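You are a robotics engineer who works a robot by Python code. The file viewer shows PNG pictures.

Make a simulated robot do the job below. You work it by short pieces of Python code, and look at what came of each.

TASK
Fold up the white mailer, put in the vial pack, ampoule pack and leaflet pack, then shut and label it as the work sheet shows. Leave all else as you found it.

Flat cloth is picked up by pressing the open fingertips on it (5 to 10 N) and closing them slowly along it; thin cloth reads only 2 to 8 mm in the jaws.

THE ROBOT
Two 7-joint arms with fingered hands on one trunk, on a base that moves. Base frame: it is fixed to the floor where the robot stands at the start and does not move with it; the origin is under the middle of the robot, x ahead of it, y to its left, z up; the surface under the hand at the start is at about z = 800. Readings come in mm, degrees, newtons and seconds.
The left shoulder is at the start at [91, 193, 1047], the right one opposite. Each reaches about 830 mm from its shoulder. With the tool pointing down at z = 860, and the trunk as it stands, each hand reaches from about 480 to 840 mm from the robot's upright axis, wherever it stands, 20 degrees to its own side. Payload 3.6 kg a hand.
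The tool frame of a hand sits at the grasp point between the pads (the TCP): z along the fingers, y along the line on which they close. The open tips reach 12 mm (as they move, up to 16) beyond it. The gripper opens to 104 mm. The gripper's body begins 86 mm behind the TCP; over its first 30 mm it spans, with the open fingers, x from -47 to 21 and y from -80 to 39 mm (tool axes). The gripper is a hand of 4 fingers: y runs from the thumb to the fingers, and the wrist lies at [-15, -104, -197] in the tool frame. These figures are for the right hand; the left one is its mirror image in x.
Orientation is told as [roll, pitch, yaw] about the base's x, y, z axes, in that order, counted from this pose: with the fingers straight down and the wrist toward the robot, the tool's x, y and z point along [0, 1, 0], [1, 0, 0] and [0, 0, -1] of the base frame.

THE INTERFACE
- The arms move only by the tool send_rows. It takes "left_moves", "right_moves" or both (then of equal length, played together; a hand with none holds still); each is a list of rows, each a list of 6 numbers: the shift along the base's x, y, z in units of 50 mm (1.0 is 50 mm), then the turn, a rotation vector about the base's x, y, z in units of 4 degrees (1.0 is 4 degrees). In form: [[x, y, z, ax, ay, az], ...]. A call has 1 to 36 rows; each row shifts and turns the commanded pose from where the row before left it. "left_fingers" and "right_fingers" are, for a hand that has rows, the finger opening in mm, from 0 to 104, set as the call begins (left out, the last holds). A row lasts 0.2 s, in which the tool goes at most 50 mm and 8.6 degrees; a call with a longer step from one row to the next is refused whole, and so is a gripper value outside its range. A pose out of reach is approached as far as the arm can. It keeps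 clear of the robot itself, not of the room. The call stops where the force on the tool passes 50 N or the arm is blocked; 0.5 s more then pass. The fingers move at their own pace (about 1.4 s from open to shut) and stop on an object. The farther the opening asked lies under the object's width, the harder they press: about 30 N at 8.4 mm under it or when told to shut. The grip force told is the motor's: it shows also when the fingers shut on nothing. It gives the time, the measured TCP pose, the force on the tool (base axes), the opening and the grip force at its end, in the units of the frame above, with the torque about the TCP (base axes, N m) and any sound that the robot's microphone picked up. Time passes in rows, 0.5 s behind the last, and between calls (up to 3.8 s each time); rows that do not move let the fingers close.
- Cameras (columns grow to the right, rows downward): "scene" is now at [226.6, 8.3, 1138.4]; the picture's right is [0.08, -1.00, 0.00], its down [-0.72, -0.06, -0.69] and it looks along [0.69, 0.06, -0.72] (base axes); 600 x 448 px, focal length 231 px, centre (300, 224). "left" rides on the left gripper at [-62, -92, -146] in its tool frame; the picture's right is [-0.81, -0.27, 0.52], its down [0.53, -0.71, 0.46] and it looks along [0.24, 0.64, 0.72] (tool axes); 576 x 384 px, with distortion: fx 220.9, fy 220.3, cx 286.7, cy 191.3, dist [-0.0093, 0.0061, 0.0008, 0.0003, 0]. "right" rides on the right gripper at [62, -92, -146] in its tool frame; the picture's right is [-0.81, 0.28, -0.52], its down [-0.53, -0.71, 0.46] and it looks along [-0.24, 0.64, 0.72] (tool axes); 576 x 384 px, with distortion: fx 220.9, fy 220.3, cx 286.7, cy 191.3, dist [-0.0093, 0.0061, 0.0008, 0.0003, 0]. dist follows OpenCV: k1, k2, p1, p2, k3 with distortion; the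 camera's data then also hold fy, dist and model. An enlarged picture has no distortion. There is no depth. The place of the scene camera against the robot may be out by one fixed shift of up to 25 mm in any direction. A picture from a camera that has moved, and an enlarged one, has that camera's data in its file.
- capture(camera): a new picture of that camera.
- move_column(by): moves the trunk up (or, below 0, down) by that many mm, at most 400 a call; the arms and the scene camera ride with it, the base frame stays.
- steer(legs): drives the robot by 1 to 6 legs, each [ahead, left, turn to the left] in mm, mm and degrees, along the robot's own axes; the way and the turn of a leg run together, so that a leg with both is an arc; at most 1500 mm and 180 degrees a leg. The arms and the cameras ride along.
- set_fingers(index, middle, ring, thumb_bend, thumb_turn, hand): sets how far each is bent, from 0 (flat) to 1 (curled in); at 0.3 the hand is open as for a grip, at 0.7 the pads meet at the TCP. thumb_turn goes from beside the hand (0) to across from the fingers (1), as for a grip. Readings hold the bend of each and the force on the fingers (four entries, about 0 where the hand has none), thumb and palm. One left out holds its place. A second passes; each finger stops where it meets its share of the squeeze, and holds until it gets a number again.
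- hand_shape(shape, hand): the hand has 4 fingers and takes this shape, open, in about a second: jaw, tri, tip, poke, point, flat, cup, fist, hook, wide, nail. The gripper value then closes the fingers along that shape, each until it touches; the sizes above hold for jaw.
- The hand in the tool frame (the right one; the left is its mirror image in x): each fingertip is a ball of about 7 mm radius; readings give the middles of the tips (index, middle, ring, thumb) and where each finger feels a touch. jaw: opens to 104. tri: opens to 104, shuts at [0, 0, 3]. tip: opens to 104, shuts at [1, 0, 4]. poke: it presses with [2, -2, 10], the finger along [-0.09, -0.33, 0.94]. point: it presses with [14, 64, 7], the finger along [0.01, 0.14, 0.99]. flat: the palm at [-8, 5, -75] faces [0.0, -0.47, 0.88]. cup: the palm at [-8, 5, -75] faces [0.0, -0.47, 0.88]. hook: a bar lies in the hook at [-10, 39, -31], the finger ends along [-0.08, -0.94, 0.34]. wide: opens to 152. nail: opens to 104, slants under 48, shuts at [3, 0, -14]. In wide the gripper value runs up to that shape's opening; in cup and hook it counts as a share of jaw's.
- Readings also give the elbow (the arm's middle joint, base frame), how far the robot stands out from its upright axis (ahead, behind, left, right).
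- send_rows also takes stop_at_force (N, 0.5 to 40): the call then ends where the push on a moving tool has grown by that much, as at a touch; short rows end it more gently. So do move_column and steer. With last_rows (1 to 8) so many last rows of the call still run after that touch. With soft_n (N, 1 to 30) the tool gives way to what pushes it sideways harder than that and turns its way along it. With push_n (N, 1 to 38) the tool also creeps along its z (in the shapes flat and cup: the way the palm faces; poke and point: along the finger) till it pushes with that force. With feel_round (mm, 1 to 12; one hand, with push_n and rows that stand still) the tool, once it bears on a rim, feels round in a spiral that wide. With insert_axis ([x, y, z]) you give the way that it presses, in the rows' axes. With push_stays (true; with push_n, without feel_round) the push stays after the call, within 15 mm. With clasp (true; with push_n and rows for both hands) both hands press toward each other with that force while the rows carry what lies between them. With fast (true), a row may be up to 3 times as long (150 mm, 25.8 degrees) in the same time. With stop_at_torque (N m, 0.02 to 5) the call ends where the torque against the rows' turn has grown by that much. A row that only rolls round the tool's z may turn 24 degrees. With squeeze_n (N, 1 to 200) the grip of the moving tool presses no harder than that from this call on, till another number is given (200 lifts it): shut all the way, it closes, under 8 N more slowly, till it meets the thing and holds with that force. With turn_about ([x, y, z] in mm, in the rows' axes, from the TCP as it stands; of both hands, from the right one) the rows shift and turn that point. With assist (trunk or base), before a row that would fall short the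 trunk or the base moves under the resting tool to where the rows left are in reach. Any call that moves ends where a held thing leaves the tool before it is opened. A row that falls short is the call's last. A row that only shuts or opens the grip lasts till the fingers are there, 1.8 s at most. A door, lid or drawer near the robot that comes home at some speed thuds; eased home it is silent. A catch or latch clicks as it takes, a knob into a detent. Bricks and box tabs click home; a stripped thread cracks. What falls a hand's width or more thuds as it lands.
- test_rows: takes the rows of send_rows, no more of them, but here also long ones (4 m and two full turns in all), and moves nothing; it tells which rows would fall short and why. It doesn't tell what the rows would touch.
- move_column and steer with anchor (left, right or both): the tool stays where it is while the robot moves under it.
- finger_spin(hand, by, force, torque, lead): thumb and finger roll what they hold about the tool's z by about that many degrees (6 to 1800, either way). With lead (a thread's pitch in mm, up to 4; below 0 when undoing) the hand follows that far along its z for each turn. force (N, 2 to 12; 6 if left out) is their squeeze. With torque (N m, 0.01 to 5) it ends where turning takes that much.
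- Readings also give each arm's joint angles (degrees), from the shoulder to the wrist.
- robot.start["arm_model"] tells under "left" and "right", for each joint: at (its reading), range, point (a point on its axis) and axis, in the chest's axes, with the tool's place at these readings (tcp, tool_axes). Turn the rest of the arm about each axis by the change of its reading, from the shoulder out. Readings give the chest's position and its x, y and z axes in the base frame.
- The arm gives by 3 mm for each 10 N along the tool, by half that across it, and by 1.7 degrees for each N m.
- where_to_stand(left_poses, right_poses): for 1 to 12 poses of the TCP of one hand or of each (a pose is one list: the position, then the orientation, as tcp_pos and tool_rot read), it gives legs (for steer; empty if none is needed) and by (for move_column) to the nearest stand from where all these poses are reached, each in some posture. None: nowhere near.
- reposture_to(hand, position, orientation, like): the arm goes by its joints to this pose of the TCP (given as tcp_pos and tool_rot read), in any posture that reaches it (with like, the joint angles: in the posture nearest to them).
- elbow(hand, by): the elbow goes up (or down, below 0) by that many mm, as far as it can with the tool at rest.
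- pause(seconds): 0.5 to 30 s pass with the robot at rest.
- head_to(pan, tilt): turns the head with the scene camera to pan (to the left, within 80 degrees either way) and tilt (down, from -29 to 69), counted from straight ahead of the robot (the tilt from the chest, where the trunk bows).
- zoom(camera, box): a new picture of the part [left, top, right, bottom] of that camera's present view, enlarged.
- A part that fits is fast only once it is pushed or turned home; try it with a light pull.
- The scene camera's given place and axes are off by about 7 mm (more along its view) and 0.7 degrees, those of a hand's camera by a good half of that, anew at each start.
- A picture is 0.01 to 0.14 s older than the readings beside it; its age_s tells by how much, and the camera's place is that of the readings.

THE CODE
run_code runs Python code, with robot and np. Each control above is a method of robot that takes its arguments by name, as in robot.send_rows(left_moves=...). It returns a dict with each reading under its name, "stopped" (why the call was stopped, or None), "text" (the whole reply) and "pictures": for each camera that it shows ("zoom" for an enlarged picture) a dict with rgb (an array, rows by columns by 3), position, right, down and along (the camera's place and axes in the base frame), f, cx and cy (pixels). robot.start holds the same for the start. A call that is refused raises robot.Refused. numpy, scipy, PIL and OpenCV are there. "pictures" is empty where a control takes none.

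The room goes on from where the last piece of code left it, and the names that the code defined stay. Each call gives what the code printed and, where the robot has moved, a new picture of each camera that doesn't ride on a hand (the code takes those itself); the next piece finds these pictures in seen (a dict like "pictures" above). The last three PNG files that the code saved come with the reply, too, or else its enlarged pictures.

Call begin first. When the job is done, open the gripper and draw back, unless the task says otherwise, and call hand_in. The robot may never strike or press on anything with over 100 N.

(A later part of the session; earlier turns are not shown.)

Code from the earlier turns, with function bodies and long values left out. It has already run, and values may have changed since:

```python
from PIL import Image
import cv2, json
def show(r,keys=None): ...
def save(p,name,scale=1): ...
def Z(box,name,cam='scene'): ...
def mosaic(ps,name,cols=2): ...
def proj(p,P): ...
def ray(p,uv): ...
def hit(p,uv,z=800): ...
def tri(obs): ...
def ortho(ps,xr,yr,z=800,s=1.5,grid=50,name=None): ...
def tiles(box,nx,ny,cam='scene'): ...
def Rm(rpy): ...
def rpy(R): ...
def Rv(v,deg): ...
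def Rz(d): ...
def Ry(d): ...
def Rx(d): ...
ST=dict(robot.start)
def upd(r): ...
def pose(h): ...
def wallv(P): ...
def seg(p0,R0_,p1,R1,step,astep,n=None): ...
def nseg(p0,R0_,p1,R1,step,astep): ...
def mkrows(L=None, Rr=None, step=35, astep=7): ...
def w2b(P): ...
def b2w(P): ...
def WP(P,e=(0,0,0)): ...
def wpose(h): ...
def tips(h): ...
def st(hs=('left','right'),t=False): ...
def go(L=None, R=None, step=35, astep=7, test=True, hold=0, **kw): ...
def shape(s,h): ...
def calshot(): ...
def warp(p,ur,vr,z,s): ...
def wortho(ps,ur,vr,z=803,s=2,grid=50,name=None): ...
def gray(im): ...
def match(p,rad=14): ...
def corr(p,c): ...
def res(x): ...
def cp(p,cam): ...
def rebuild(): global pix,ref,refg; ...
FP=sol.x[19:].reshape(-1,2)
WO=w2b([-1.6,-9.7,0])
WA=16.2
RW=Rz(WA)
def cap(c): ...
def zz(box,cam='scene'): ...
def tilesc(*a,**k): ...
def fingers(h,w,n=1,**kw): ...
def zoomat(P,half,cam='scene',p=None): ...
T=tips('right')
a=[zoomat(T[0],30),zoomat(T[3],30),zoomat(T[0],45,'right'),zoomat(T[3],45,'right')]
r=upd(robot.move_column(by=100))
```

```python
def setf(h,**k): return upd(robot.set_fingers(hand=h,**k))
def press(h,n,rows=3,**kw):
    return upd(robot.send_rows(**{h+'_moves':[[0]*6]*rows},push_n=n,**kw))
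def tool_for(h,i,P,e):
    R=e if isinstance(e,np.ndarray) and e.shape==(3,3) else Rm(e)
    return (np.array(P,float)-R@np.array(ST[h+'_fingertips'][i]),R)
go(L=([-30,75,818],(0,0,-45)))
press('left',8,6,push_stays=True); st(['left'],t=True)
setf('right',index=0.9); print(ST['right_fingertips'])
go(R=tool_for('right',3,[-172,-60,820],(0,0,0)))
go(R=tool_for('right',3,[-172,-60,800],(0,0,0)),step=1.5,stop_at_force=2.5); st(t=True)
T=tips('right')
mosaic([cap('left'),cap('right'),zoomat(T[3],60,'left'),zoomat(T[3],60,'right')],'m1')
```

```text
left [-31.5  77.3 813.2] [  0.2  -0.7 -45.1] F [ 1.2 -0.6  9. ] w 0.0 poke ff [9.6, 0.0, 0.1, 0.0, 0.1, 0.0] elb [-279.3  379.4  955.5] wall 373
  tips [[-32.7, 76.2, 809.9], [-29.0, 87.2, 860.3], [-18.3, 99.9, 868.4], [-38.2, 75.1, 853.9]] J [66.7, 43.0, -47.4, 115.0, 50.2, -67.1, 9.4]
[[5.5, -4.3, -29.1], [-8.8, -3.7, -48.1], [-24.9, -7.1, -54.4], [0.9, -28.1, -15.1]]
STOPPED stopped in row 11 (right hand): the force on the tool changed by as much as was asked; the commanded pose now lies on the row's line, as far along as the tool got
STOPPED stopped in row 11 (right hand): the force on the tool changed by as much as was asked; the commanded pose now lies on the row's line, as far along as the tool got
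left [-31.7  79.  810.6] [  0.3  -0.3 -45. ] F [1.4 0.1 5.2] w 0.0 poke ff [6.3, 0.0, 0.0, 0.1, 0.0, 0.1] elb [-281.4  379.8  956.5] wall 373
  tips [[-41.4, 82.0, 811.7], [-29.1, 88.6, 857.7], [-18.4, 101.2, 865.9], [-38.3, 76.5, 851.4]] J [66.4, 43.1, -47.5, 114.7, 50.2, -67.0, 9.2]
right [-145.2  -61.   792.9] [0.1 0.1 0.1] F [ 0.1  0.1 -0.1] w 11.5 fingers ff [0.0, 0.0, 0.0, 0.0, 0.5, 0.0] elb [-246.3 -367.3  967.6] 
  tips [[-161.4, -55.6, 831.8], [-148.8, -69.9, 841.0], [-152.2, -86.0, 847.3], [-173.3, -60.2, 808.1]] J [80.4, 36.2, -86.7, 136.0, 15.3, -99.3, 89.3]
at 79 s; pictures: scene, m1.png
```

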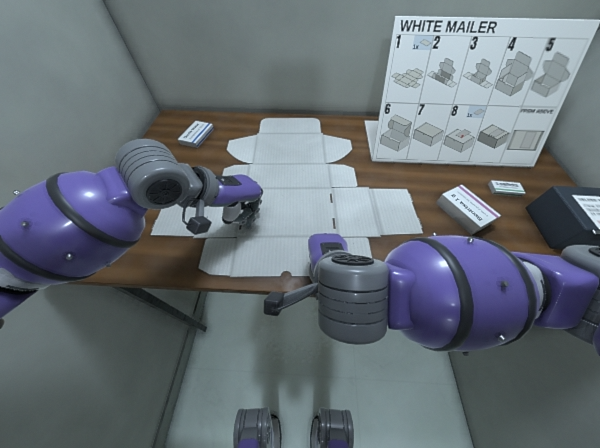

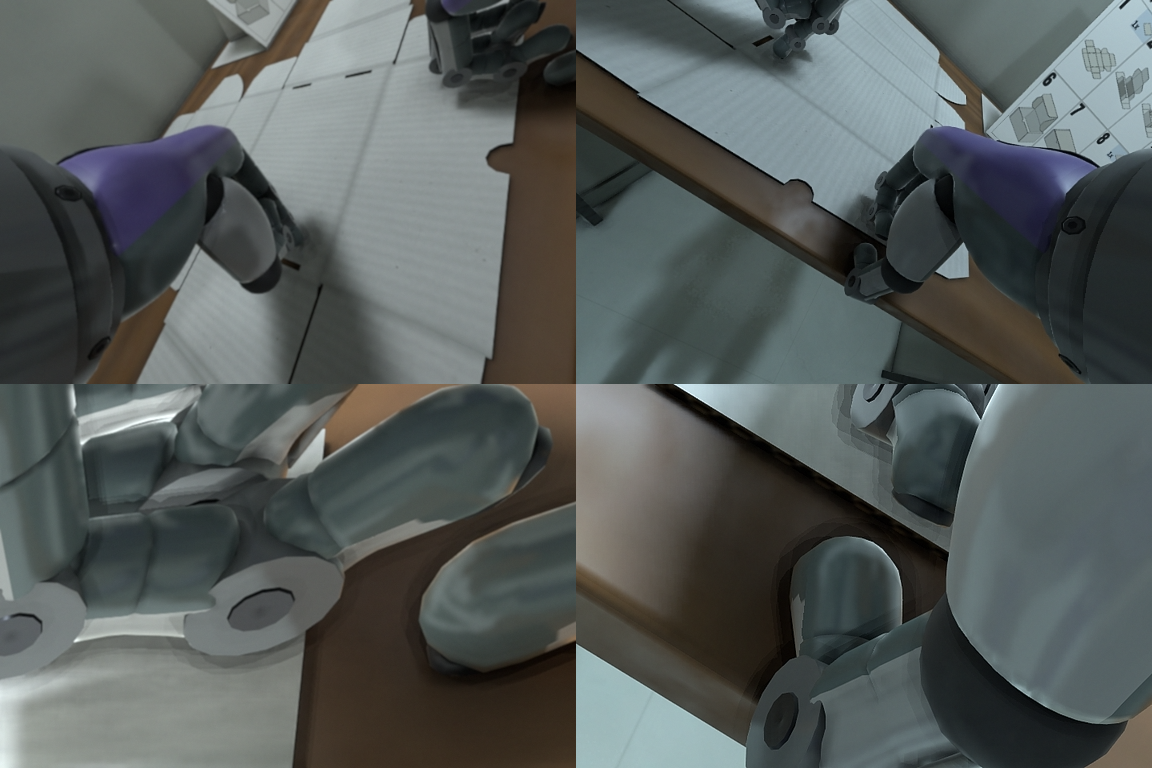

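```python
def rel(h,d,n,rot=(0,0,0),**kw):
    row=list(RW@np.array(d,float)/n/50)+list(RW@np.array(rot,float)/n/4)
    r=upd(robot.send_rows(**{h+'_moves':[[float(x) for x in row]]*n},**kw))
    snd(r); return r
def snd(r):
    for l in r['text'].split('\n'):
        if any(w in l.lower() for w in('sound','heard','click','thud','crack')): print('>>',l)
setf('right',index=1.0)
a=[]
for i in range(4):
    rel('right',[3.5,0,0],4,push_n=2); st(['right'],t=True)
    a.append(zoomat(tips('right')[3],40,'left'))
st(['left'],t=True)
mosaic(a,'m1')
```

```text
right [-141.   -60.7  793. ] [0.2 0.1 0.1] F [-0.6  1.   2.1] w 34.0 fingers ff [0.1, 0.0, 0.0, 0.0, 2.3, 0.0] elb [-245.  -364.7  967.2] 
  tips [[-145.3, -56.6, 850.5], [-144.6, -69.7, 841.1], [-148.0, -85.8, 847.3], [-169.1, -59.9, 808.2]] J [80.6, 36.2, -86.4, 135.4, 15.6, -98.7, 88.9]
right [-138.   -61.2  793.7] [0.1 0.1 0.1] F [-0.8  0.3  2. ] w 34.0 fingers ff [0.0, 0.0, 0.1, 0.1, 1.7, 0.0] elb [-244.2 -364.2  967.6] 
  tips [[-142.2, -57.0, 851.2], [-141.6, -70.1, 841.8], [-144.9, -86.2, 848.1], [-166.0, -60.3, 808.9]] J [80.7, 36.2, -86.1, 134.9, 15.9, -98.3, 88.6]
right [-134.   -61.4  793.5] [0.1 0.1 0.1] F [-0.8  0.4  2.6] w 34.0 fingers ff [0.1, 0.1, 0.0, 0.0, 2.0, 0.0] elb [-246.1 -365.2  970.9] 
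  tips [[-138.2, -57.2, 851.0], [-137.6, -70.3, 841.6], [-140.9, -86.4, 847.9], [-162.0, -60.6, 808.7]] J [80.8, 36.3, -85.8, 134.4, 16.2, -97.9, 88.3]
right [-132.3  -60.6  792.6] [0.1 0.2 0.2] F [-2.6  0.8  3.1] w 34.4 fingers ff [0.1, 0.0, 0.1, 0.1, 3.7, 0.0] elb [-244.6 -365.2  970.8] 
  tips [[-136.4, -56.4, 850.1], [-135.8, -69.5, 840.7], [-139.1, -85.6, 847.0], [-160.3, -59.8, 807.8]] J [81.0, 36.3, -85.5, 133.9, 16.6, -97.4, 87.9]
left [-31.9  78.9 810.9] [  0.3  -0.3 -45.3] F [-1.5  0.   7.5] w 0.0 poke ff [8.1, 0.0, 0.1, 0.1, 0.0, 0.1] elb [-279.5  377.6  953.5] wall 371
  tips [[-40.4, 81.6, 812.4], [-29.2, 88.5, 858.0], [-18.4, 101.1, 866.2], [-38.5, 76.5, 851.7]] J [66.3, 43.1, -47.4, 114.7, 50.3, -66.9, 9.1]
at 85 s; pictures: scene, m1.png
```

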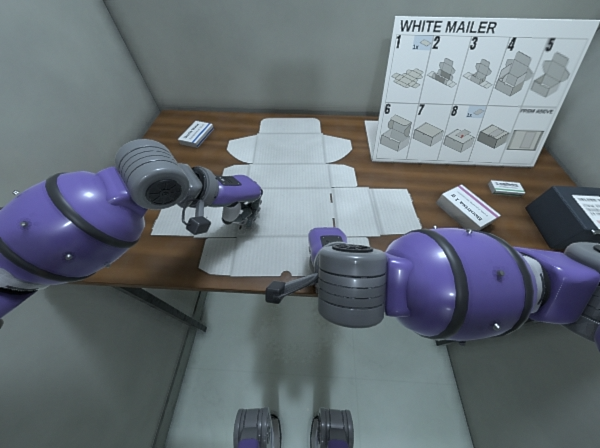

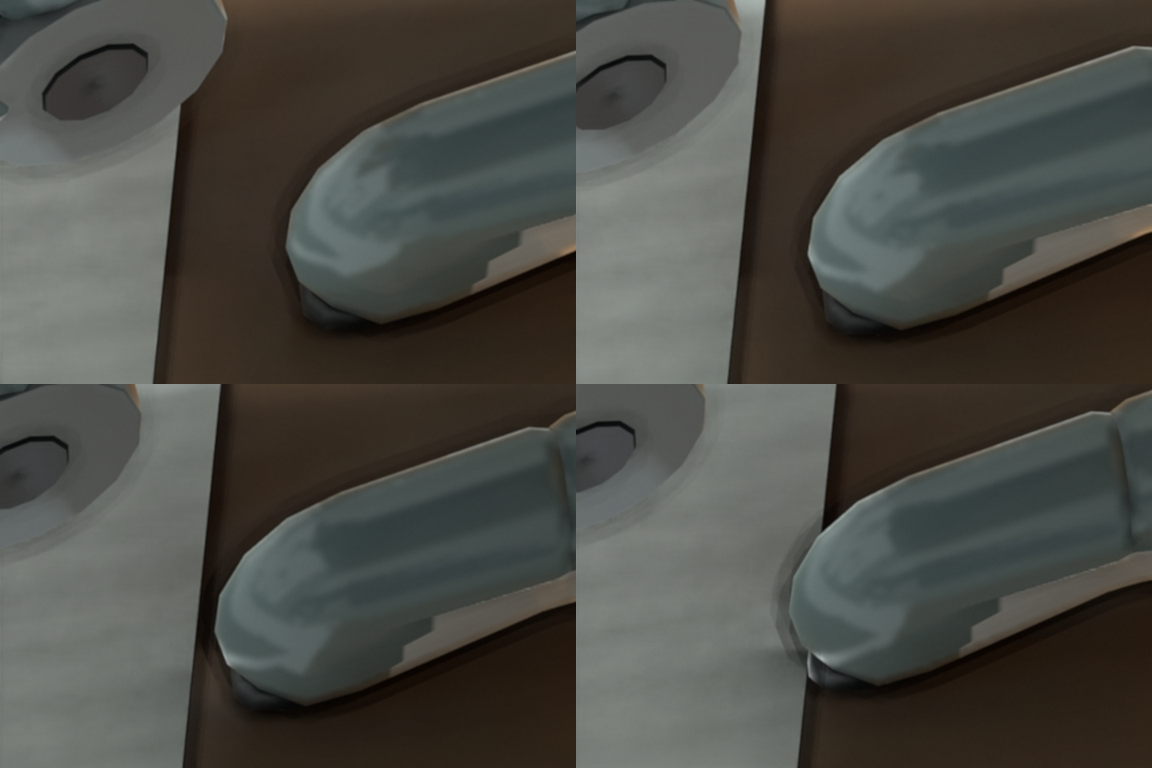

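```python
a=[]
for d in ([1.5,0,3],[1.5,0,5],[2.5,0,7]):
    rel('right',d,4); st(['right'],t=True)
    a.append(zoomat(tips('right')[3],60,'left'))
a.append(cap('right'))
mosaic(a,'m1')
```

```text
right [-130.8  -61.3  795. ] [0.1 0.  0.1] F [-1.6 -0.4  0.4] w 34.6 fingers ff [0.0, 0.1, 0.1, 0.0, 1.5, 0.1] elb [-240.8 -363.5  974.4] 
  tips [[-135.1, -57.1, 852.5], [-134.5, -70.2, 843.1], [-137.9, -86.3, 849.4], [-159.5, -60.6, 809.8]] J [81.2, 36.2, -85.1, 133.8, 16.9, -97.5, 87.7]
right [-127.5  -59.6  800.2] [0.1 0.  0.1] F [ 0.5  0.4 -0.2] w 34.0 fingers ff [0.0, 0.0, 0.0, 0.0, 0.0, 0.0] elb [-244.3 -364.3  972.1] 
  tips [[-131.8, -55.4, 857.7], [-131.2, -68.5, 848.3], [-134.6, -84.6, 854.6], [-155.9, -58.8, 815.6]] J [81.6, 36.1, -84.5, 134.1, 17.7, -97.9, 87.4]
right [-126.6  -61.1  805.7] [0.1 0.  0.1] F [-0.3 -0.1  0. ] w 34.0 fingers ff [0.0, 0.1, 0.0, 0.0, 0.1, 0.0] elb [-238.9 -363.3  976.5] 
  tips [[-130.9, -56.9, 863.2], [-130.3, -70.0, 853.8], [-133.7, -86.1, 860.1], [-155.0, -60.3, 821.1]] J [82.3, 36.1, -83.5, 134.5, 19.0, -98.6, 87.0]
at 88 s; pictures: scene, m1.png
```

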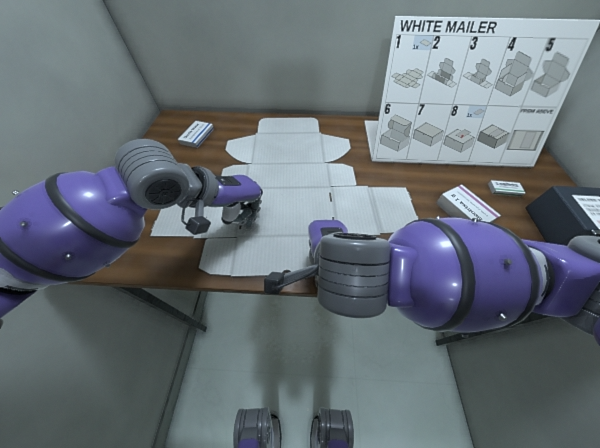

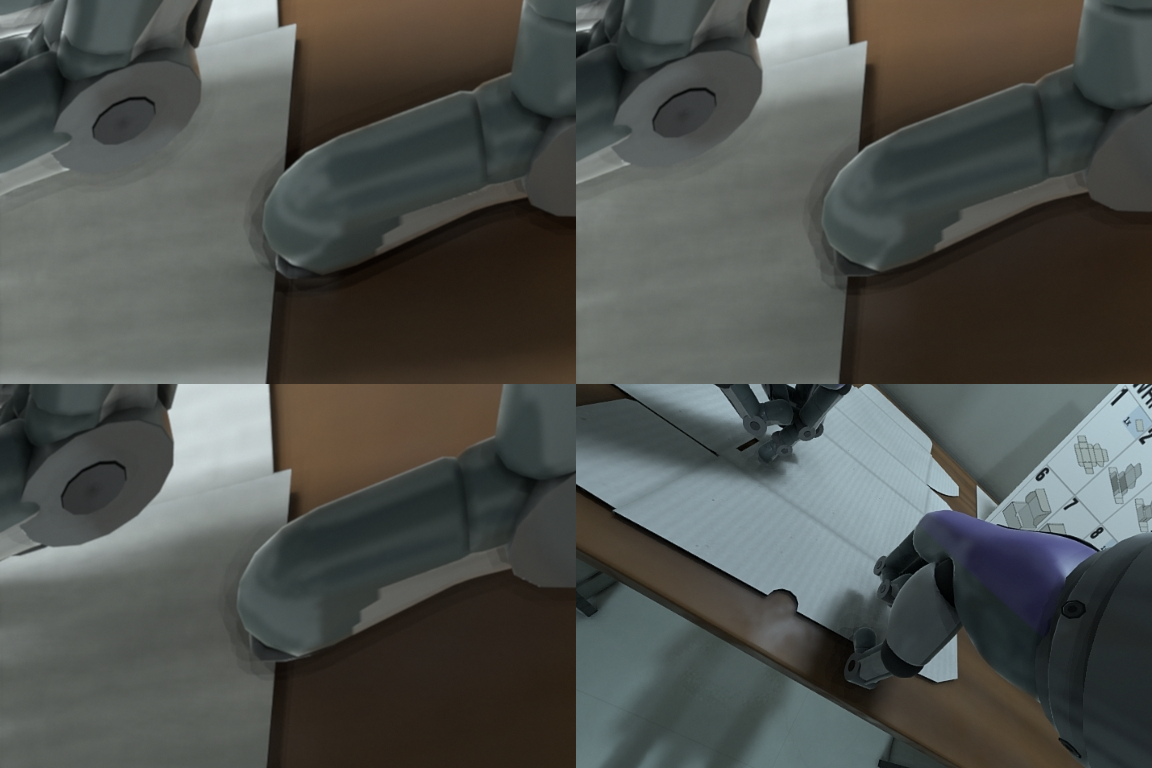

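```python
go(L=[([-30,78,830],(0,0,-45)),([-20,170,930],(0,0,-30))],R=[([-127,-61,830],(0,0,0)),([-40,-170,930],(0,0,30))])
shape('poke','left'); shape('poke','right')
Q=(np.c_[FP,np.zeros(len(FP))]-[-1.6,-9.7,0])@Rz(0.9); print(Q[:,:2].round(1).tolist())
sc2=cap('scene'); T2=tiles([130,110,430,290],4,2)
wortho([sc2]+T2,(-210,400),(-320,320),z=802.5,s=2,name='o1');
```

```text
[[36.5, 102.2], [-36.2, 101.4], [36.6, -101.6], [-36.9, -101.9], [-151.8, 0.1], [-139.5, 169.6], [-153.1, 144.5], [-139.5, -169.1], [-152.2, -144.9], [140.2, 170.4], [153.5, 145.5], [139.9, -169.0], [153.2, -144.9], [258.8, 177.2], [218.5, 177.5], [258.4, -175.2], [216.9, -175.0], [293.7, 98.5], [292.9, -97.4], [69.5, 198.0], [70.3, -196.5], [63.3, 290.8], [63.4, -288.0], [-63.4, 289.4], [-64.2, -288.0], [-70.7, 196.8], [-70.7, -196.1], [-70.4, 107.5], [-71.0, -106.3], [71.2, 106.6], [71.0, -105.3], [157.6, 101.6], [157.7, -100.0]]
at 93 s; pictures: scene, o1.png
```

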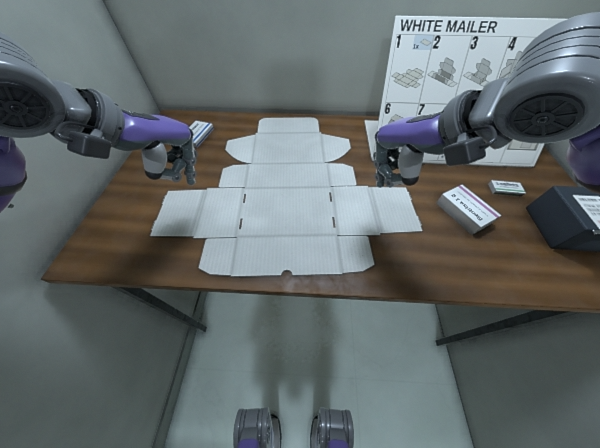

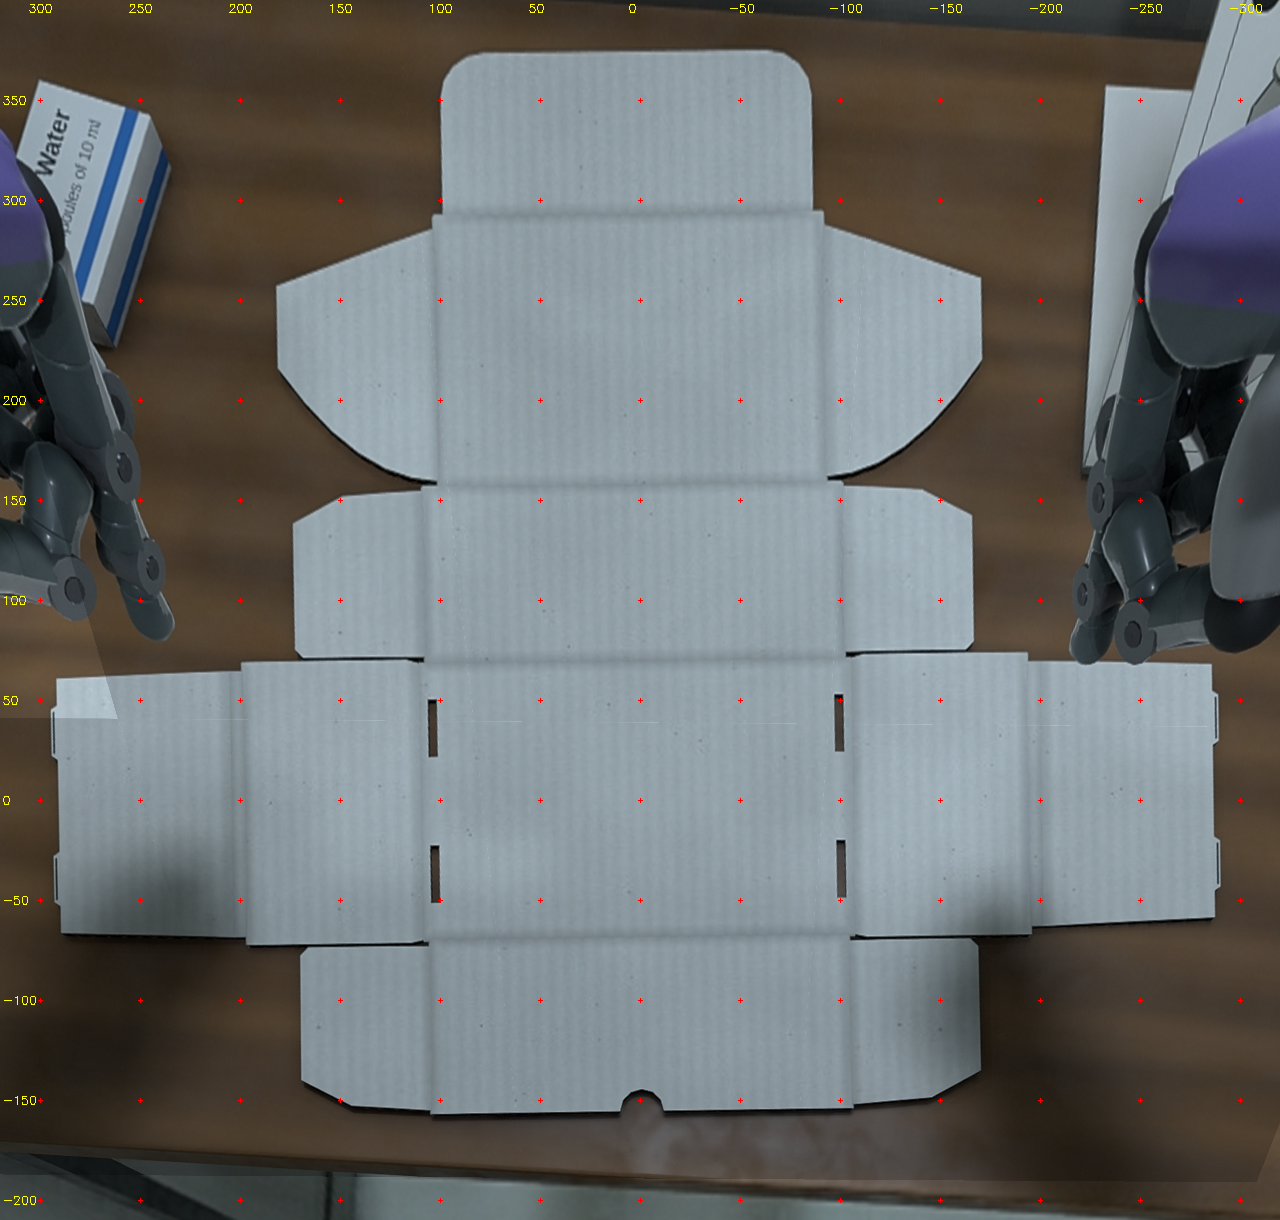

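```python
ZT=800.5; ZB=802.
def Tm(R=np.eye(3),t=(0,0,0)):
    M=np.eye(4); M[:3,:3]=R; M[:3,3]=t; return M
ANG=dict(F=0,B=0,L=0,R=0,Li=0,Ri=0,FL=0,FR=0,BL=0,BR=0,lid=0,tuck=0,DL=0,DR=0,du=0,dv=0,dyaw=0,dz=0,pit=0,rol=0)
def model(a=None):
    A=dict(ANG); A.update(a or {})
    # each panel frame: x away from its hinge, y along the hinge, z = inner face normal
    base=Tm(Rz(A['dyaw'])@Ry(A['pit'])@Rx(A['rol']),(A['du'],A['dv'],ZB+A['dz']))
    def ch(par,t,yaw,ang): return par@Tm(Rz(yaw),t)@Tm(Ry(-ang))
    P={}
    P['floor']=(base,[(-69.5,-109),(69.5,-109),(69.5,109),(-69.5,109)])
    for i,(su,sv) in enumerate([(1,1),(-1,1),(1,-1),(-1,-1)]):
        P['slot%d'%i]=(base,[(su*22,sv*99.5),(su*51,sv*99.5),(su*51,sv*104),(su*22,sv*104)])
    Fm=ch(base,(-69.5,0,0),180,A['F']); P['F']=(Fm,[(0,-105.5),(87,-105.5),(87,-11),(80,-9),(76,0),(80,9),(87,11),(87,105.5),(0,105.5)])
    Bm=ch(base,(69.5,0,0),0,A['B']); P['B']=(Bm,[(0,-105.5),(88,-105.5),(88,105.5),(0,105.5)])
    ear=[(2,0),(2,61),(6,65),(70,65),(83,40),(85,0)]
    for nm,M,s in[('FL',Fm,-1),('FR',Fm,1),('BL',Bm,1),('BR',Bm,-1)]:
        P[nm]=(ch(M,(0,s*104.5,0),90*s,A[nm]),[(e,-s*h) for h,e in ear])
    Lm=ch(Bm,(88,0,0),0,A['lid']); P['lid']=(Lm,[(0,-97.5),(135.5,-97.5),(135.5,97.5),(0,97.5)])
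    P['tuck']=(ch(Lm,(135.5,0,0),0,A['tuck']),[(0,-92.5),(61,-92.5),(75,-86.5),(81,-72),(81,72),(75,86.5),(61,92.5),(0,92.5)])
    dust=[(1.5,0),(6,17),(16,36),(35,58),(60,79),(101,79),(129,0)]
    for nm,s in[('DL',1),('DR',-1)]:
        P[nm]=(ch(Lm,(0,s*96.5,0),90*s,A[nm]),[(e,-s*h) for h,e in dust])
    for nm,s in[('L',1),('R',-1)]:
        M=ch(base,(0,s*109,0),90*s,A[nm]); P[nm]=(M,[(0,-70.5),(88,-70.5),(88,70.5),(0,70.5)])
        M2=ch(M,(88,0,0),0,A[nm+'i']/2); M3=ch(M2,(6.5,0,0),0,A[nm+'i']/2)
        P[nm+'i']=(M3,[(0,-67),(85,-63.5),(85,-50),(88,-48),(88,-25),(85,-23),(85,23),(88,25),(88,48),(85,50),(85,63.5),(0,67)])
    return P
def ppt(P,nm,xy,z=0):
    return (P[nm][0]@np.array([xy[0],xy[1],z,1.]))[:3]
def overlay(p,a=None,scale=1,pts=None,only=None):
    im=cv2.resize(p['rgb'],None,fx=scale,fy=scale,interpolation=cv2.INTER_CUBIC) if scale!=1 else p['rgb'].copy()
    im=np.ascontiguousarray(im); P=model(a)
    for nm,(M,poly) in P.items():
        if only and nm not in only: continue
        pts3=np.array([ppt(P,nm,q) for q in poly+[poly[0]]])
        pts3=np.concatenate([np.linspace(pts3[i],pts3[i+1],5) for i in range(len(pts3)-1)])
        uv=proj(p,w2b(pts3))*scale-0.5
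        if np.abs(uv).max()>9000: continue
        cv2.polylines(im,[np.round(uv*8).astype(np.int32)],False,(255,40,40),1,cv2.LINE_AA,3)
    if pts is not None:
        for q in proj(p,w2b(np.array(pts)))*scale: cv2.drawMarker(im,(int(q[0]),int(q[1])),(0,255,0),cv2.MARKER_CROSS,9,1)
    return im
def recenter():
    global WO,WA,RW
    WO=w2b([ANG['du'],ANG['dv'],0]); WA+=ANG['dyaw']; RW=Rz(WA); ANG.update(du=0,dv=0,dyaw=0); print('frame',WO,round(WA,2))
r=upd(robot.steer(legs=[[-60,0,0]])); print(r['robot x, y, heading'],r['stopped'])
go(L=[([-10,90,860],(0,0,-40)),([-10,90,822],(0,0,-40))],R=[([-10,-90,860],(0,0,40)),([-10,-90,822],(0,0,40))])
upd(robot.send_rows(left_moves=[[0]*6]*6,right_moves=[[0]*6]*6,push_n=4)); st(t=True)
d=list(RW@np.array([-56/12/50,0,0]))+[0,0,0]
upd(robot.send_rows(left_moves=[d]*12,right_moves=[d]*12,push_n=4)); st(t=True)
go(L=[([-66,90,840],(0,0,-40)),([-66,170,930],(0,0,-30))],R=[([-66,-90,840],(0,0,40)),([-66,-170,930],(0,0,30))])
p=zz([150,110,430,319]); Image.fromarray(overlay(p,dict(du=-55,dv=1,dyaw=0.7),2)).save('o1.png')
```

```text
[-53.1, -43.3, 15.1] None
left [-13.   92.1 815. ] [  0.1   0.  -39.7] F [ 0.7 -0.3  0.3] w 0.0 poke ff [1.0, 0.0, 0.0, 0.0, 0.0, 0.0] elb [-307.7  347.9  959.3] wall 340
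  tips [[-14.9, 90.3, 812.2], [-11.0, 101.9, 862.1], [-1.4, 115.5, 870.2], [-19.1, 89.0, 855.8]] J [73.5, 35.9, -46.3, 97.6, 51.8, -67.0, 4.1]
right [-14.  -92.  813.7] [ 0.   0.2 39.9] F [ 0.2 -0.4  2.2] w 0.0 poke ff [2.1, 0.0, 0.0, 0.0, 0.0, 0.1] elb [-282.9 -378.9 1025.6] 
  tips [[-15.1, -89.9, 810.5], [-11.4, -100.8, 860.4], [-3.8, -115.6, 868.5], [-19.7, -89.0, 854.9]] J [92.7, 39.4, -74.2, 95.5, 59.8, -53.8, 15.3]
left [-68.   92.5 814. ] [  0.1  -0.1 -39.7] F [ 0.2 -0.5  2.9] w 0.0 poke ff [2.8, 0.0, 0.1, 0.0, 0.0, 0.0] elb [-335.8  373.4  951.2] wall 363
  tips [[-69.7, 90.7, 810.7], [-66.0, 102.4, 861.1], [-56.5, 116.0, 869.2], [-74.1, 89.5, 854.8]] J [67.0, 41.6, -45.3, 111.6, 48.5, -68.7, 11.5]
right [-69.5 -91.2 814.6] [-0.1 -0.1 40.1] F [ 1.2 -0.2  3.2] w 0.0 poke ff [3.0, 0.0, 0.0, 0.0, 0.0, 0.0] elb [-311.1 -406.3 1019.1] 
  tips [[-70.6, -89.2, 811.4], [-67.1, -100.2, 861.3], [-59.5, -115.0, 869.4], [-75.4, -88.4, 855.8]] J [88.6, 45.6, -73.6, 109.7, 52.9, -56.0, 24.0]
at 102 s; pictures: scene, o1.png
```

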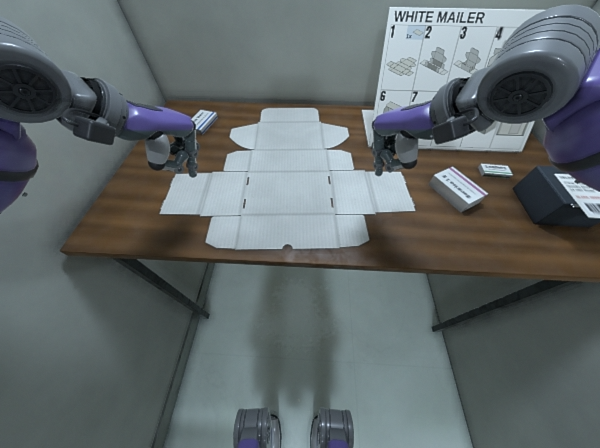

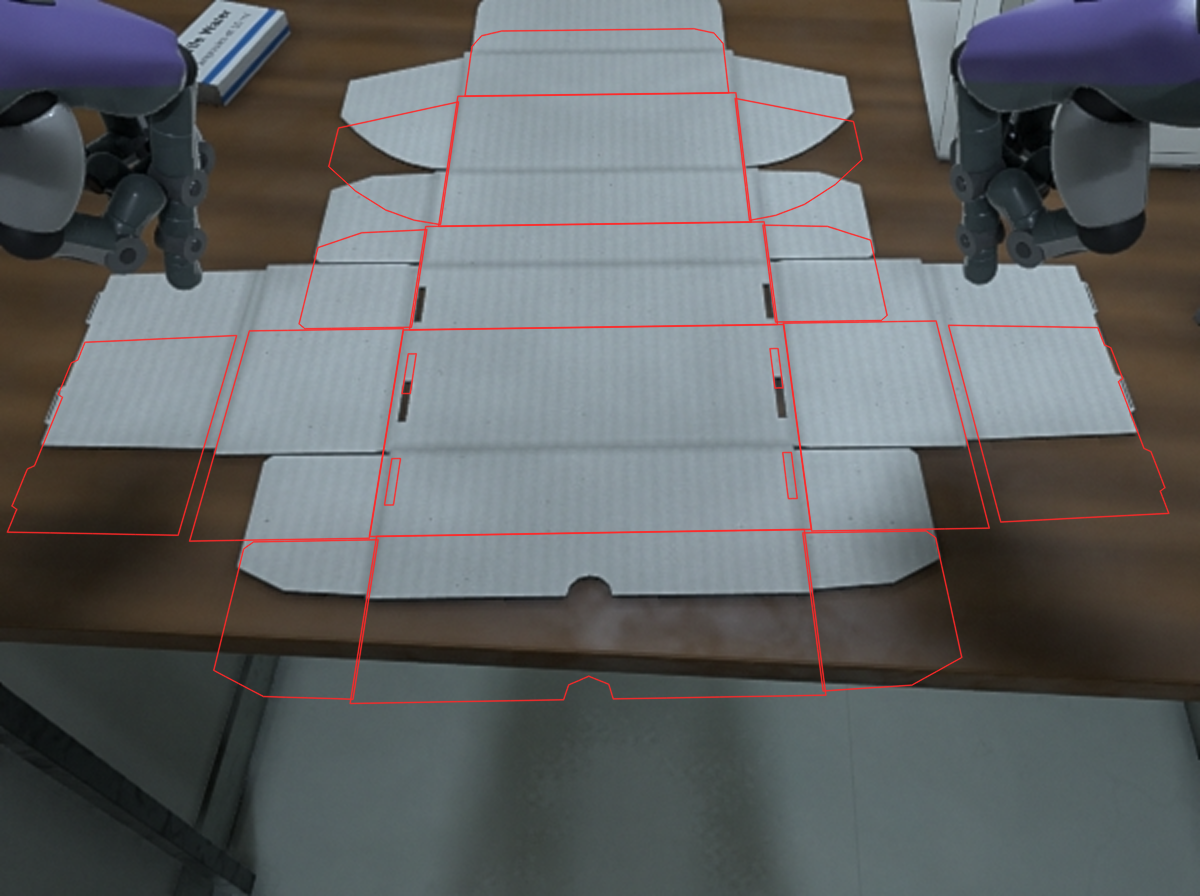

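```python
a=[]
go(R=([-60,-80,950],(0,0,80)))
for s in('flat','point','hook','jaw','fist','poke'):
    shape(s,'right'); print(s,ST['right_fingertips'],ST['right_bend'])
    a.append(zoomat([-60,-70,980],85))
mosaic(a,'m1',cols=3)
```

```text
flat [[9.5, 92.7, -21.2], [-11.4, 99.6, -11.9], [-31.7, 92.5, -19.0], [42.5, 54.7, -46.1]] [0.02, 0.05, 0.05, 0.34, 0.15]
point [[13.4, 61.2, 1.1], [-10.1, -7.4, -52.5], [-24.9, -9.7, -58.6], [18.0, 37.9, -24.1]] [0.27, 0.97, 0.98, 0.91, 0.53]
hook [[8.3, 35.2, -15.2], [-11.0, 38.6, -8.5], [-28.0, 31.9, -15.3], [49.3, 48.8, -42.0]] [0.57, 0.5, 0.56, 0.77, 0.14]
jaw [[5.3, 57.4, 2.8], [-11.1, 56.5, 3.1], [-26.8, 56.2, 0.0], [5.1, -53.6, 3.2]] [0.32, 0.33, 0.33, 0.34, 0.92]
fist [[5.7, -5.9, -56.3], [-10.7, -8.6, -51.9], [-24.1, -9.8, -57.1], [21.1, 21.9, -20.4]] [0.99, 0.96, 0.96, 0.89, 0.64]
poke [[2.3, 7.2, 5.3], [-8.6, -3.1, -41.5], [-25.3, -6.6, -52.4], [11.7, 1.9, -39.7]] [0.67, 0.9, 0.93, 1.0, 0.93]
at 112 s; pictures: scene, m1.png
```

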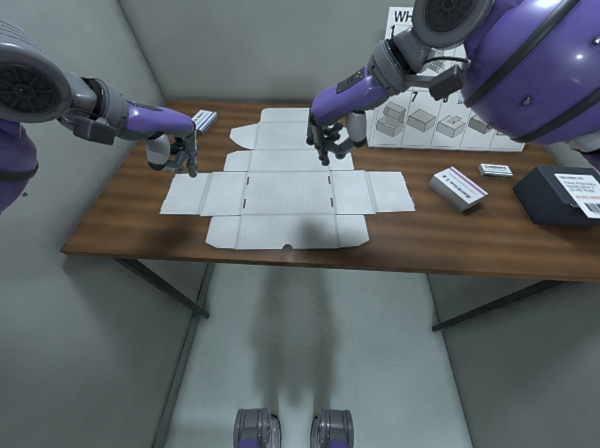

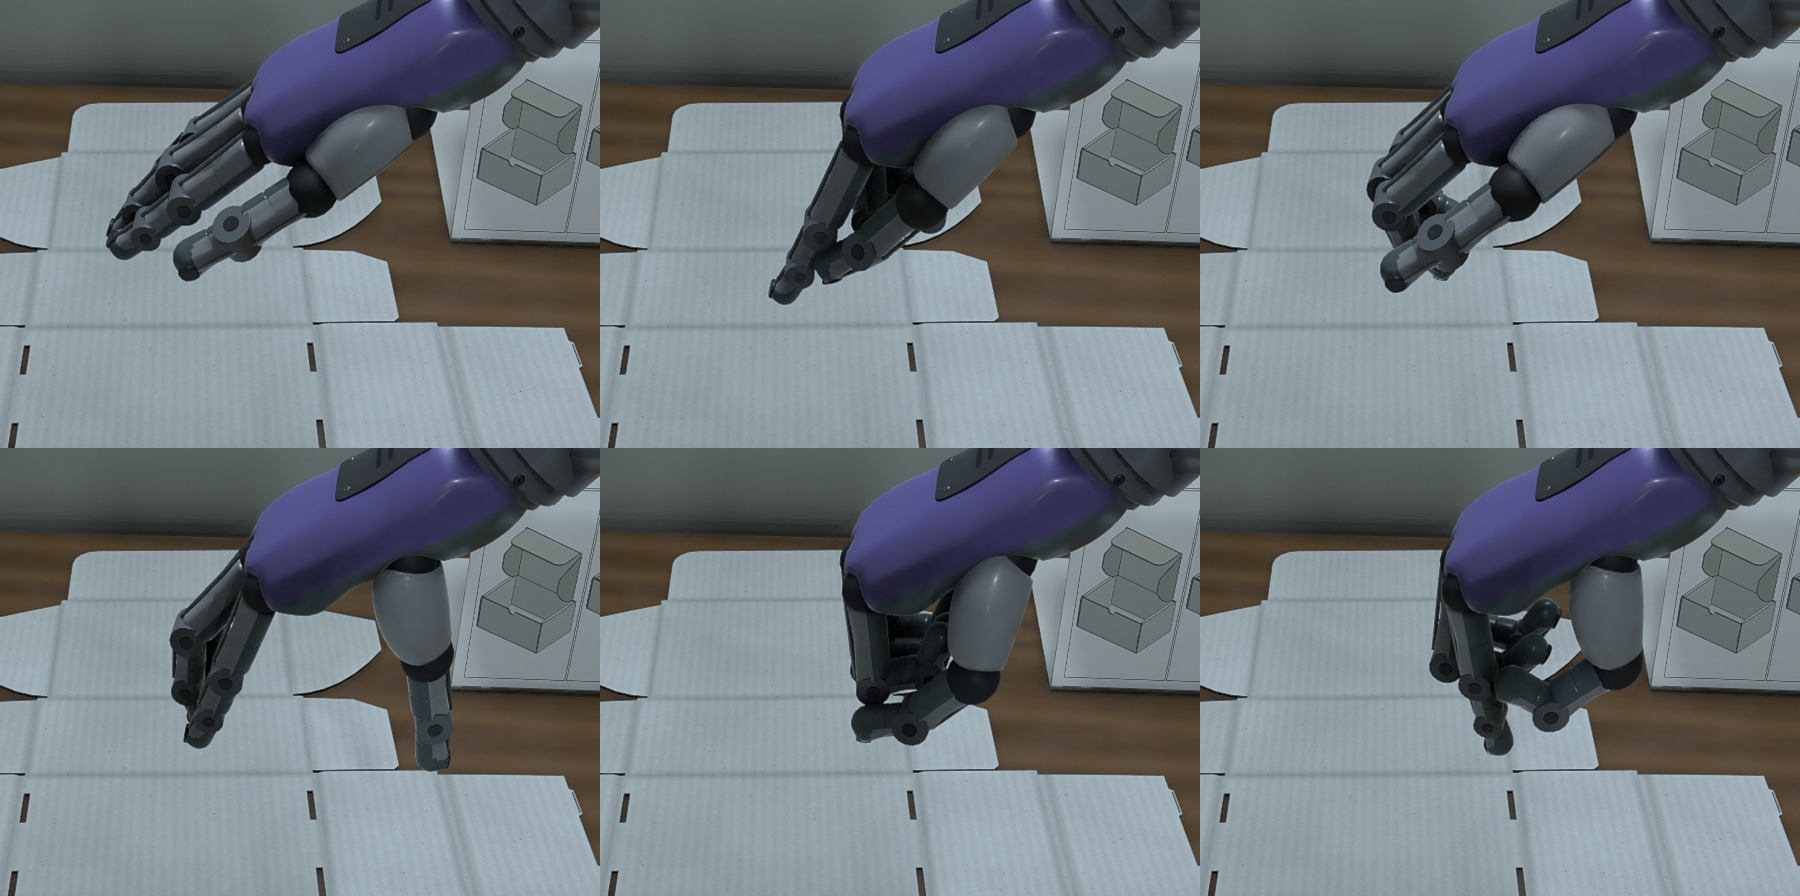

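```python
go(R=([-66,-170,930],(0,0,30)))
shape('point','right'); shape('point','left'); upd(robot.pause(seconds=1))
eL,eR=(0,-15,-30),(0,-15,30)
go(L=[tool_for('left',0,[0,75,860],eL),tool_for('left',0,[0,75,815],eL)],R=[tool_for('right',0,[0,-75,860],eR),tool_for('right',0,[0,-75,815],eR)])
both=lambda d,n,**kw: upd(robot.send_rows(left_moves=[list(RW@np.array(d,float)/n/50)+[0,0,0]]*n,right_moves=[list(RW@np.array(d,float)/n/50)+[0,0,0]]*n,**kw))
both([0,0,0],8,push_n=4); st(t=True)
both([-28,0,0],7,push_n=4); st(t=True)
p=zz([150,110,430,319]); Image.fromarray(overlay(p,dict(du=-27,dv=1,dyaw=0.7),2)).save('o1.png')
```

```text
left [-43.3 115.5 790.9] [ -0.1 -15.7 -30.1] F [-0.9  1.4  3.4] w 0.3 point ff [3.3, 0.1, 0.0, 0.1, 0.0, 0.1] elb [-391.9  386.4  928.4] wall 372
  tips [[3.6, 72.3, 807.8], [-57.0, 135.2, 844.7], [-52.8, 150.1, 848.5], [-32.4, 89.5, 825.5]] J [52.3, 44.4, -38.0, 112.2, 33.9, -47.9, 18.6]
right [ -42.4 -116.3  791.2] [ -0.1 -15.1  29.8] F [-1.1  0.4  3.3] w 95.9 point ff [2.7, 0.1, 0.0, 0.0, 0.0, 0.1] elb [-347.1 -425.6  993.8] 
  tips [[3.4, -73.9, 808.5], [-56.1, -135.4, 843.7], [-52.4, -150.8, 848.1], [-31.7, -89.4, 826.4]] J [76.9, 50.5, -70.3, 110.5, 27.9, -40.4, 41.9]
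left [-68.3 112.8 786.5] [ -0.2 -16.1 -29.8] F [ 1.9 -0.5  5.1] w 0.3 point ff [6.1, 0.1, 0.1, 0.1, 0.0, 0.0] elb [-409.4  394.3  924.2] wall 379
  tips [[-19.5, 68.7, 806.7], [-82.3, 132.6, 840.2], [-78.2, 147.6, 843.9], [-57.4, 87.0, 821.3]] J [47.6, 45.8, -36.7, 117.0, 30.1, -47.8, 21.6]
right [ -64.6 -115.2  789. ] [  0.  -15.8  29.7] F [2.1 0.7 6.6] w 0.2 point ff [6.8, 0.0, 0.1, 0.0, 0.0, 0.0] elb [-360.5 -433.8  987.8] 
  tips [[-17.6, -72.5, 807.9], [-78.9, -134.6, 841.2], [-75.2, -150.0, 845.5], [-54.3, -88.5, 824.5]] J [72.8, 52.5, -68.8, 115.4, 23.0, -41.6, 45.2]
at 123 s; pictures: scene, o1.png
```

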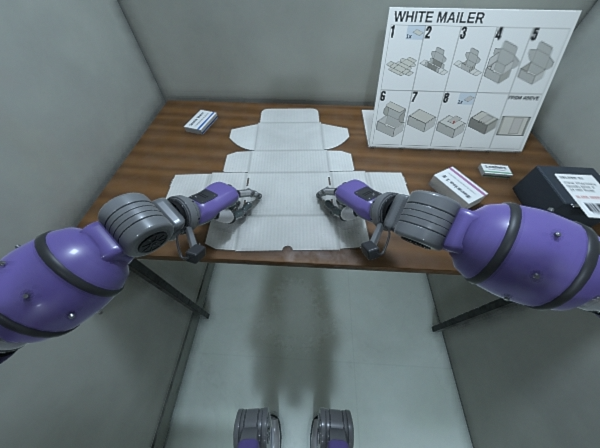

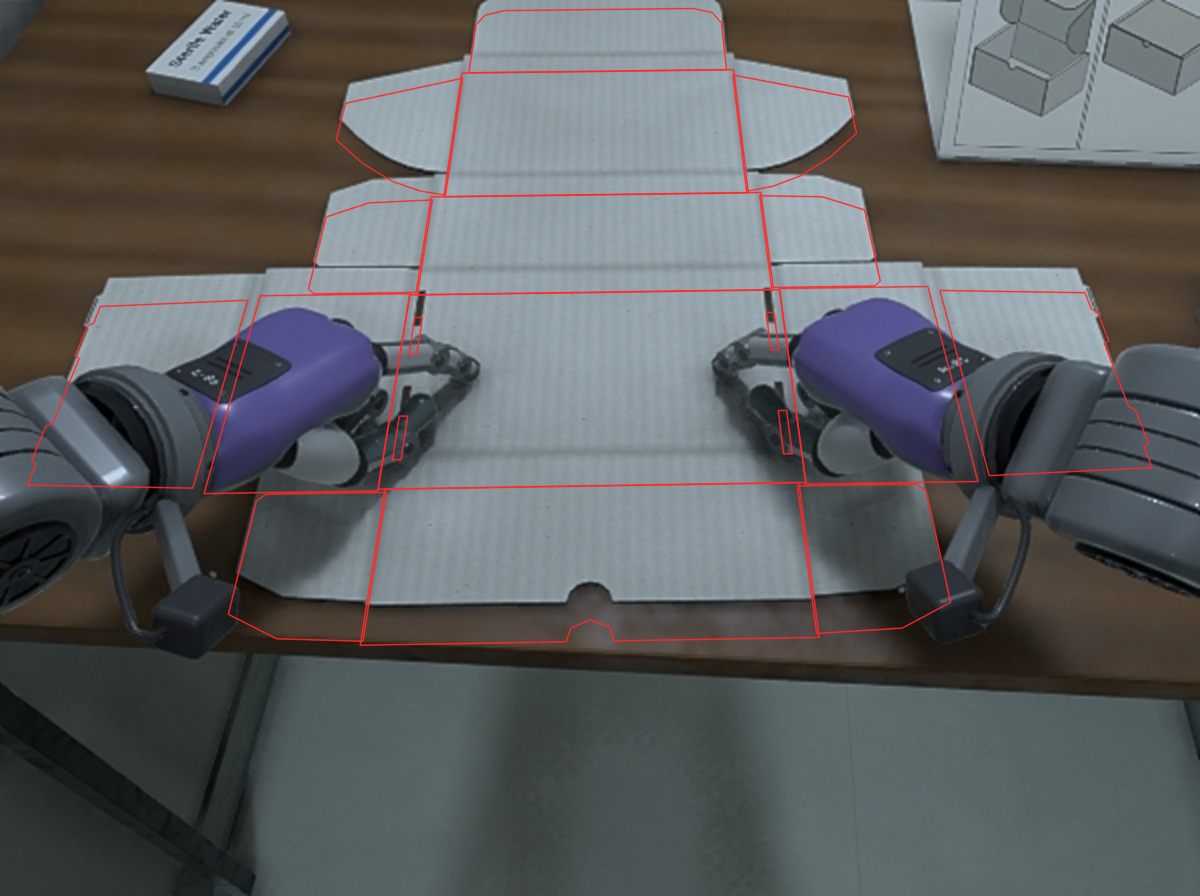

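```python
both([0,0,50],3)
go(L=([30,150,890],(0,0,-10)),R=([30,-150,890],(0,0,10)))
shape('nail','right'); shape('nail','left')
upd(robot.send_rows(left_moves=[[0]*6]*3,right_moves=[[0]*6]*3,left_fingers=40,right_fingers=40))
eL,eR=(0,12,-10),(0,12,10)
go(L=[tool_for('left',0,[85,190,850],eL),tool_for('left',0,[85,190,814],eL)],R=[tool_for('right',0,[85,-190,850],eR),tool_for('right',0,[85,-190,814],eR)]); st(t=True)
go(L=tool_for('left',0,[85,190,800],eL),step=1.5,stop_at_force=2)
go(R=tool_for('right',0,[85,-190,800],eR),step=1.5,stop_at_force=2); st(t=True)
mosaic([cap('left'),cap('right'),zoomat(tips('left')[0],50,'left'),zoomat(tips('right')[0],50,'right')],'m1')
```

```text
left [ 58.7 197.9 808.5] [  0.1  12.4 -10.1] F [ 0.4 -0.   0.1] w 39.6 nail ff [0.0, 0.0, 0.0, 0.0, 0.0, 0.0] elb [-267.6  316.7  978.9] wall 312
  tips [[87.9, 190.6, 816.6], [66.7, 205.4, 855.4], [68.6, 221.2, 863.9], [34.9, 200.6, 829.2]] J [81.3, 29.0, -39.3, 72.0, 42.4, -78.7, 13.5]
right [  55.7 -195.8  807.9] [ 0.  12.  10.4] F [0.3 0.5 0.1] w 41.1 nail ff [0.0, 0.0, 0.0, 0.0, 0.0, 0.0] elb [-259.5 -353.1 1032.5] 
  tips [[84.9, -189.3, 815.5], [63.1, -203.7, 854.7], [64.6, -220.3, 862.7], [31.1, -199.2, 828.2]] J [95.6, 33.6, -68.2, 71.0, 58.4, -67.1, 24.1]
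STOPPED stopped in row 8 (left hand): the force on the tool changed by as much as was asked; the commanded pose now lies on the row's line, as far along as the tool got
STOPPED stopped in row 9 (right hand): the force on the tool changed by as much as was asked; the commanded pose now lies on the row's line, as far along as the tool got
STOPPED stopped in row 9 (right hand): the force on the tool changed by as much as was asked; the commanded pose now lies on the row's line, as far along as the tool got
left [ 56.3 197.8 800.1] [  0.2  12.  -10. ] F [-0.4  0.3 -0.3] w 41.0 nail ff [0.0, 0.0, 0.1, 0.0, 0.0, 0.0] elb [-273.1  315.9  973.7] wall 310
  tips [[84.6, 191.2, 809.1], [63.9, 205.3, 847.1], [65.8, 221.1, 855.6], [32.4, 200.6, 820.6]] J [80.3, 29.0, -39.3, 72.1, 41.9, -77.6, 13.6]
right [  57.5 -196.4  799.7] [-0.  11.7 10.3] F [-0.1  0.   1.7] w 40.4 nail ff [1.5, 0.1, 0.0, 0.0, 0.0, 0.0] elb [-260.9 -351.3 1028.9] 
  tips [[86.7, -189.9, 807.5], [64.6, -204.3, 846.5], [66.1, -220.9, 854.5], [32.9, -199.7, 819.9]] J [94.7, 33.3, -68.2, 70.1, 57.9, -65.9, 23.8]
at 135 s; pictures: scene, m1.png
```

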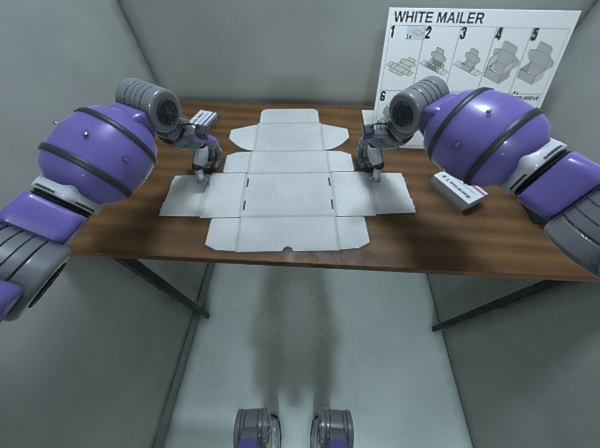

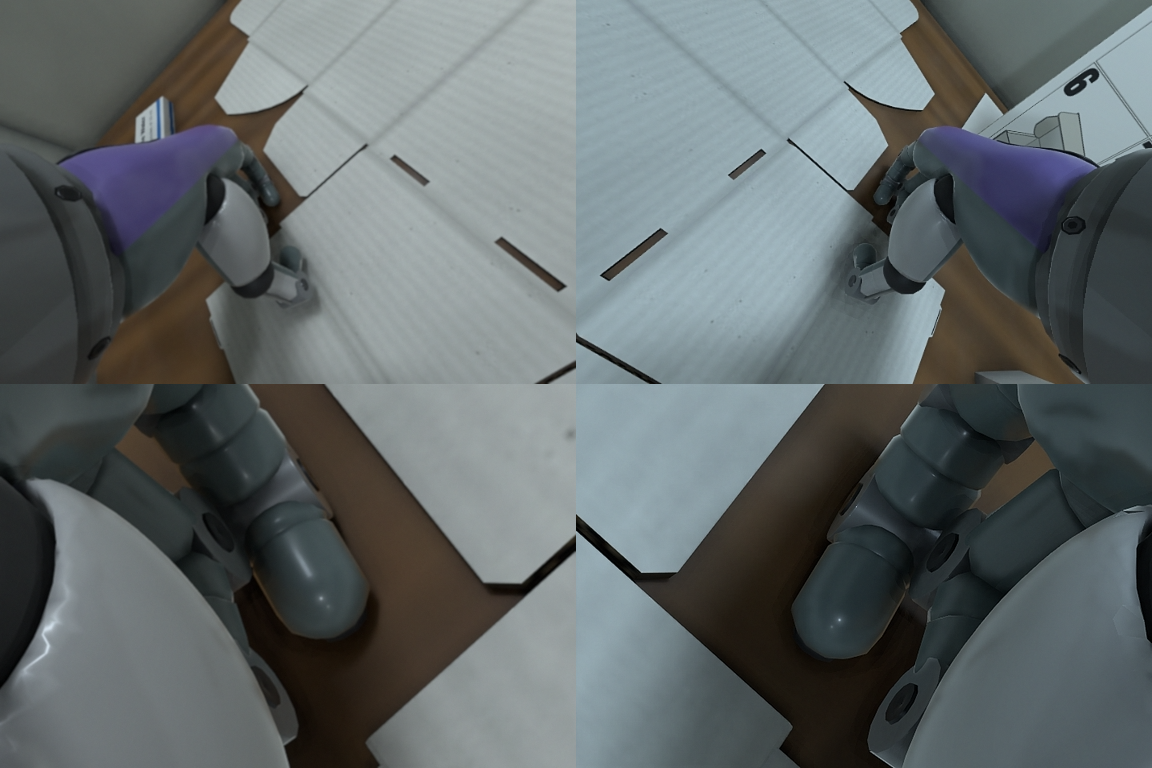

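```python
both([0,0,0],4,push_n=2); st(t=True)
both([-25,0,0],8,push_n=2); st(t=True)
a=[zoomat(tips('left')[0],50,'left'),zoomat(tips('right')[0],50,'right')]
both([-45,0,0],10,push_n=2); st(t=True)
a+=[zoomat(tips('left')[0],50,'left'),zoomat(tips('right')[0],50,'right')]
mosaic(a,'m1')
p=zz([150,110,430,319]); Image.fromarray(overlay(p,dict(du=-58,dv=1,dyaw=0.7),2)).save('o1.png')
```

```text
left [ 56.4 197.9 799.7] [  0.2  11.7 -10. ] F [0.3 0.7 2.4] w 40.6 nail ff [3.6, 0.0, 0.1, 0.0, 0.0, 0.0] elb [-272.8  316.6  974.7] wall 311
  tips [[84.9, 190.8, 808.5], [63.8, 205.5, 846.7], [65.6, 221.3, 855.2], [32.4, 200.7, 820.1]] J [80.1, 29.1, -39.2, 72.3, 41.8, -77.3, 13.7]
right [  57.1 -196.3  799.5] [-0.  11.7 10.3] F [-0.3 -0.8  2.3] w 40.9 nail ff [2.1, 0.0, 0.1, 0.1, 0.1, 0.0] elb [-260.9 -351.3 1028.9] 
  tips [[86.3, -189.9, 807.3], [64.2, -204.3, 846.3], [65.7, -220.9, 854.3], [32.4, -199.7, 819.7]] J [94.7, 33.3, -68.2, 70.2, 57.8, -65.9, 23.9]
left [ 31.7 195.7 798.7] [  0.2  11.8 -10. ] F [ 0.  -0.3  1.5] w 40.8 nail ff [1.9, 0.1, 0.1, 0.0, 0.1, 0.1] elb [-287.8  333.2  966. ] wall 327
  tips [[60.4, 188.9, 807.1], [39.2, 203.2, 845.7], [41.0, 219.0, 854.2], [7.7, 198.5, 819.2]] J [76.3, 32.2, -38.4, 80.8, 41.7, -79.7, 17.2]
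right [  30.7 -197.2  799.4] [ 0.  11.8 10.3] F [0.9 0.1 1.1] w 40.2 nail ff [0.5, 0.0, 0.0, 0.0, 0.0, 0.1] elb [-273.3 -374.6 1022.2] 
  tips [[59.9, -190.8, 807.1], [37.9, -205.1, 846.2], [39.4, -221.7, 854.2], [6.1, -200.6, 819.6]] J [92.6, 37.5, -68.0, 79.1, 56.3, -67.6, 28.5]
left [-13.5 197.7 798.1] [  0.2  12.2 -10. ] F [-0.2 -0.4  0.8] w 40.9 nail ff [0.7, 0.1, 0.1, 0.0, 0.1, 0.0] elb [-320.1  357.2  953.1] wall 348
  tips [[15.2, 190.9, 806.2], [-5.7, 205.2, 845.0], [-3.9, 221.0, 853.6], [-37.4, 200.4, 818.7]] J [69.8, 37.4, -36.8, 94.0, 41.8, -82.8, 22.6]
right [ -14.5 -197.5  799.1] [-0.1 11.7 10.3] F [0.4 0.3 2.1] w 40.6 nail ff [2.0, 0.0, 0.0, 0.1, 0.0, 0.0] elb [-299.9 -400.8 1019.7] 
  tips [[14.7, -191.1, 806.9], [-7.4, -205.4, 846.0], [-5.9, -222.0, 854.0], [-39.1, -200.9, 819.3]] J [89.0, 44.0, -67.5, 92.7, 53.7, -69.6, 35.3]
at 141 s; pictures: scene, m1.png, o1.png
```

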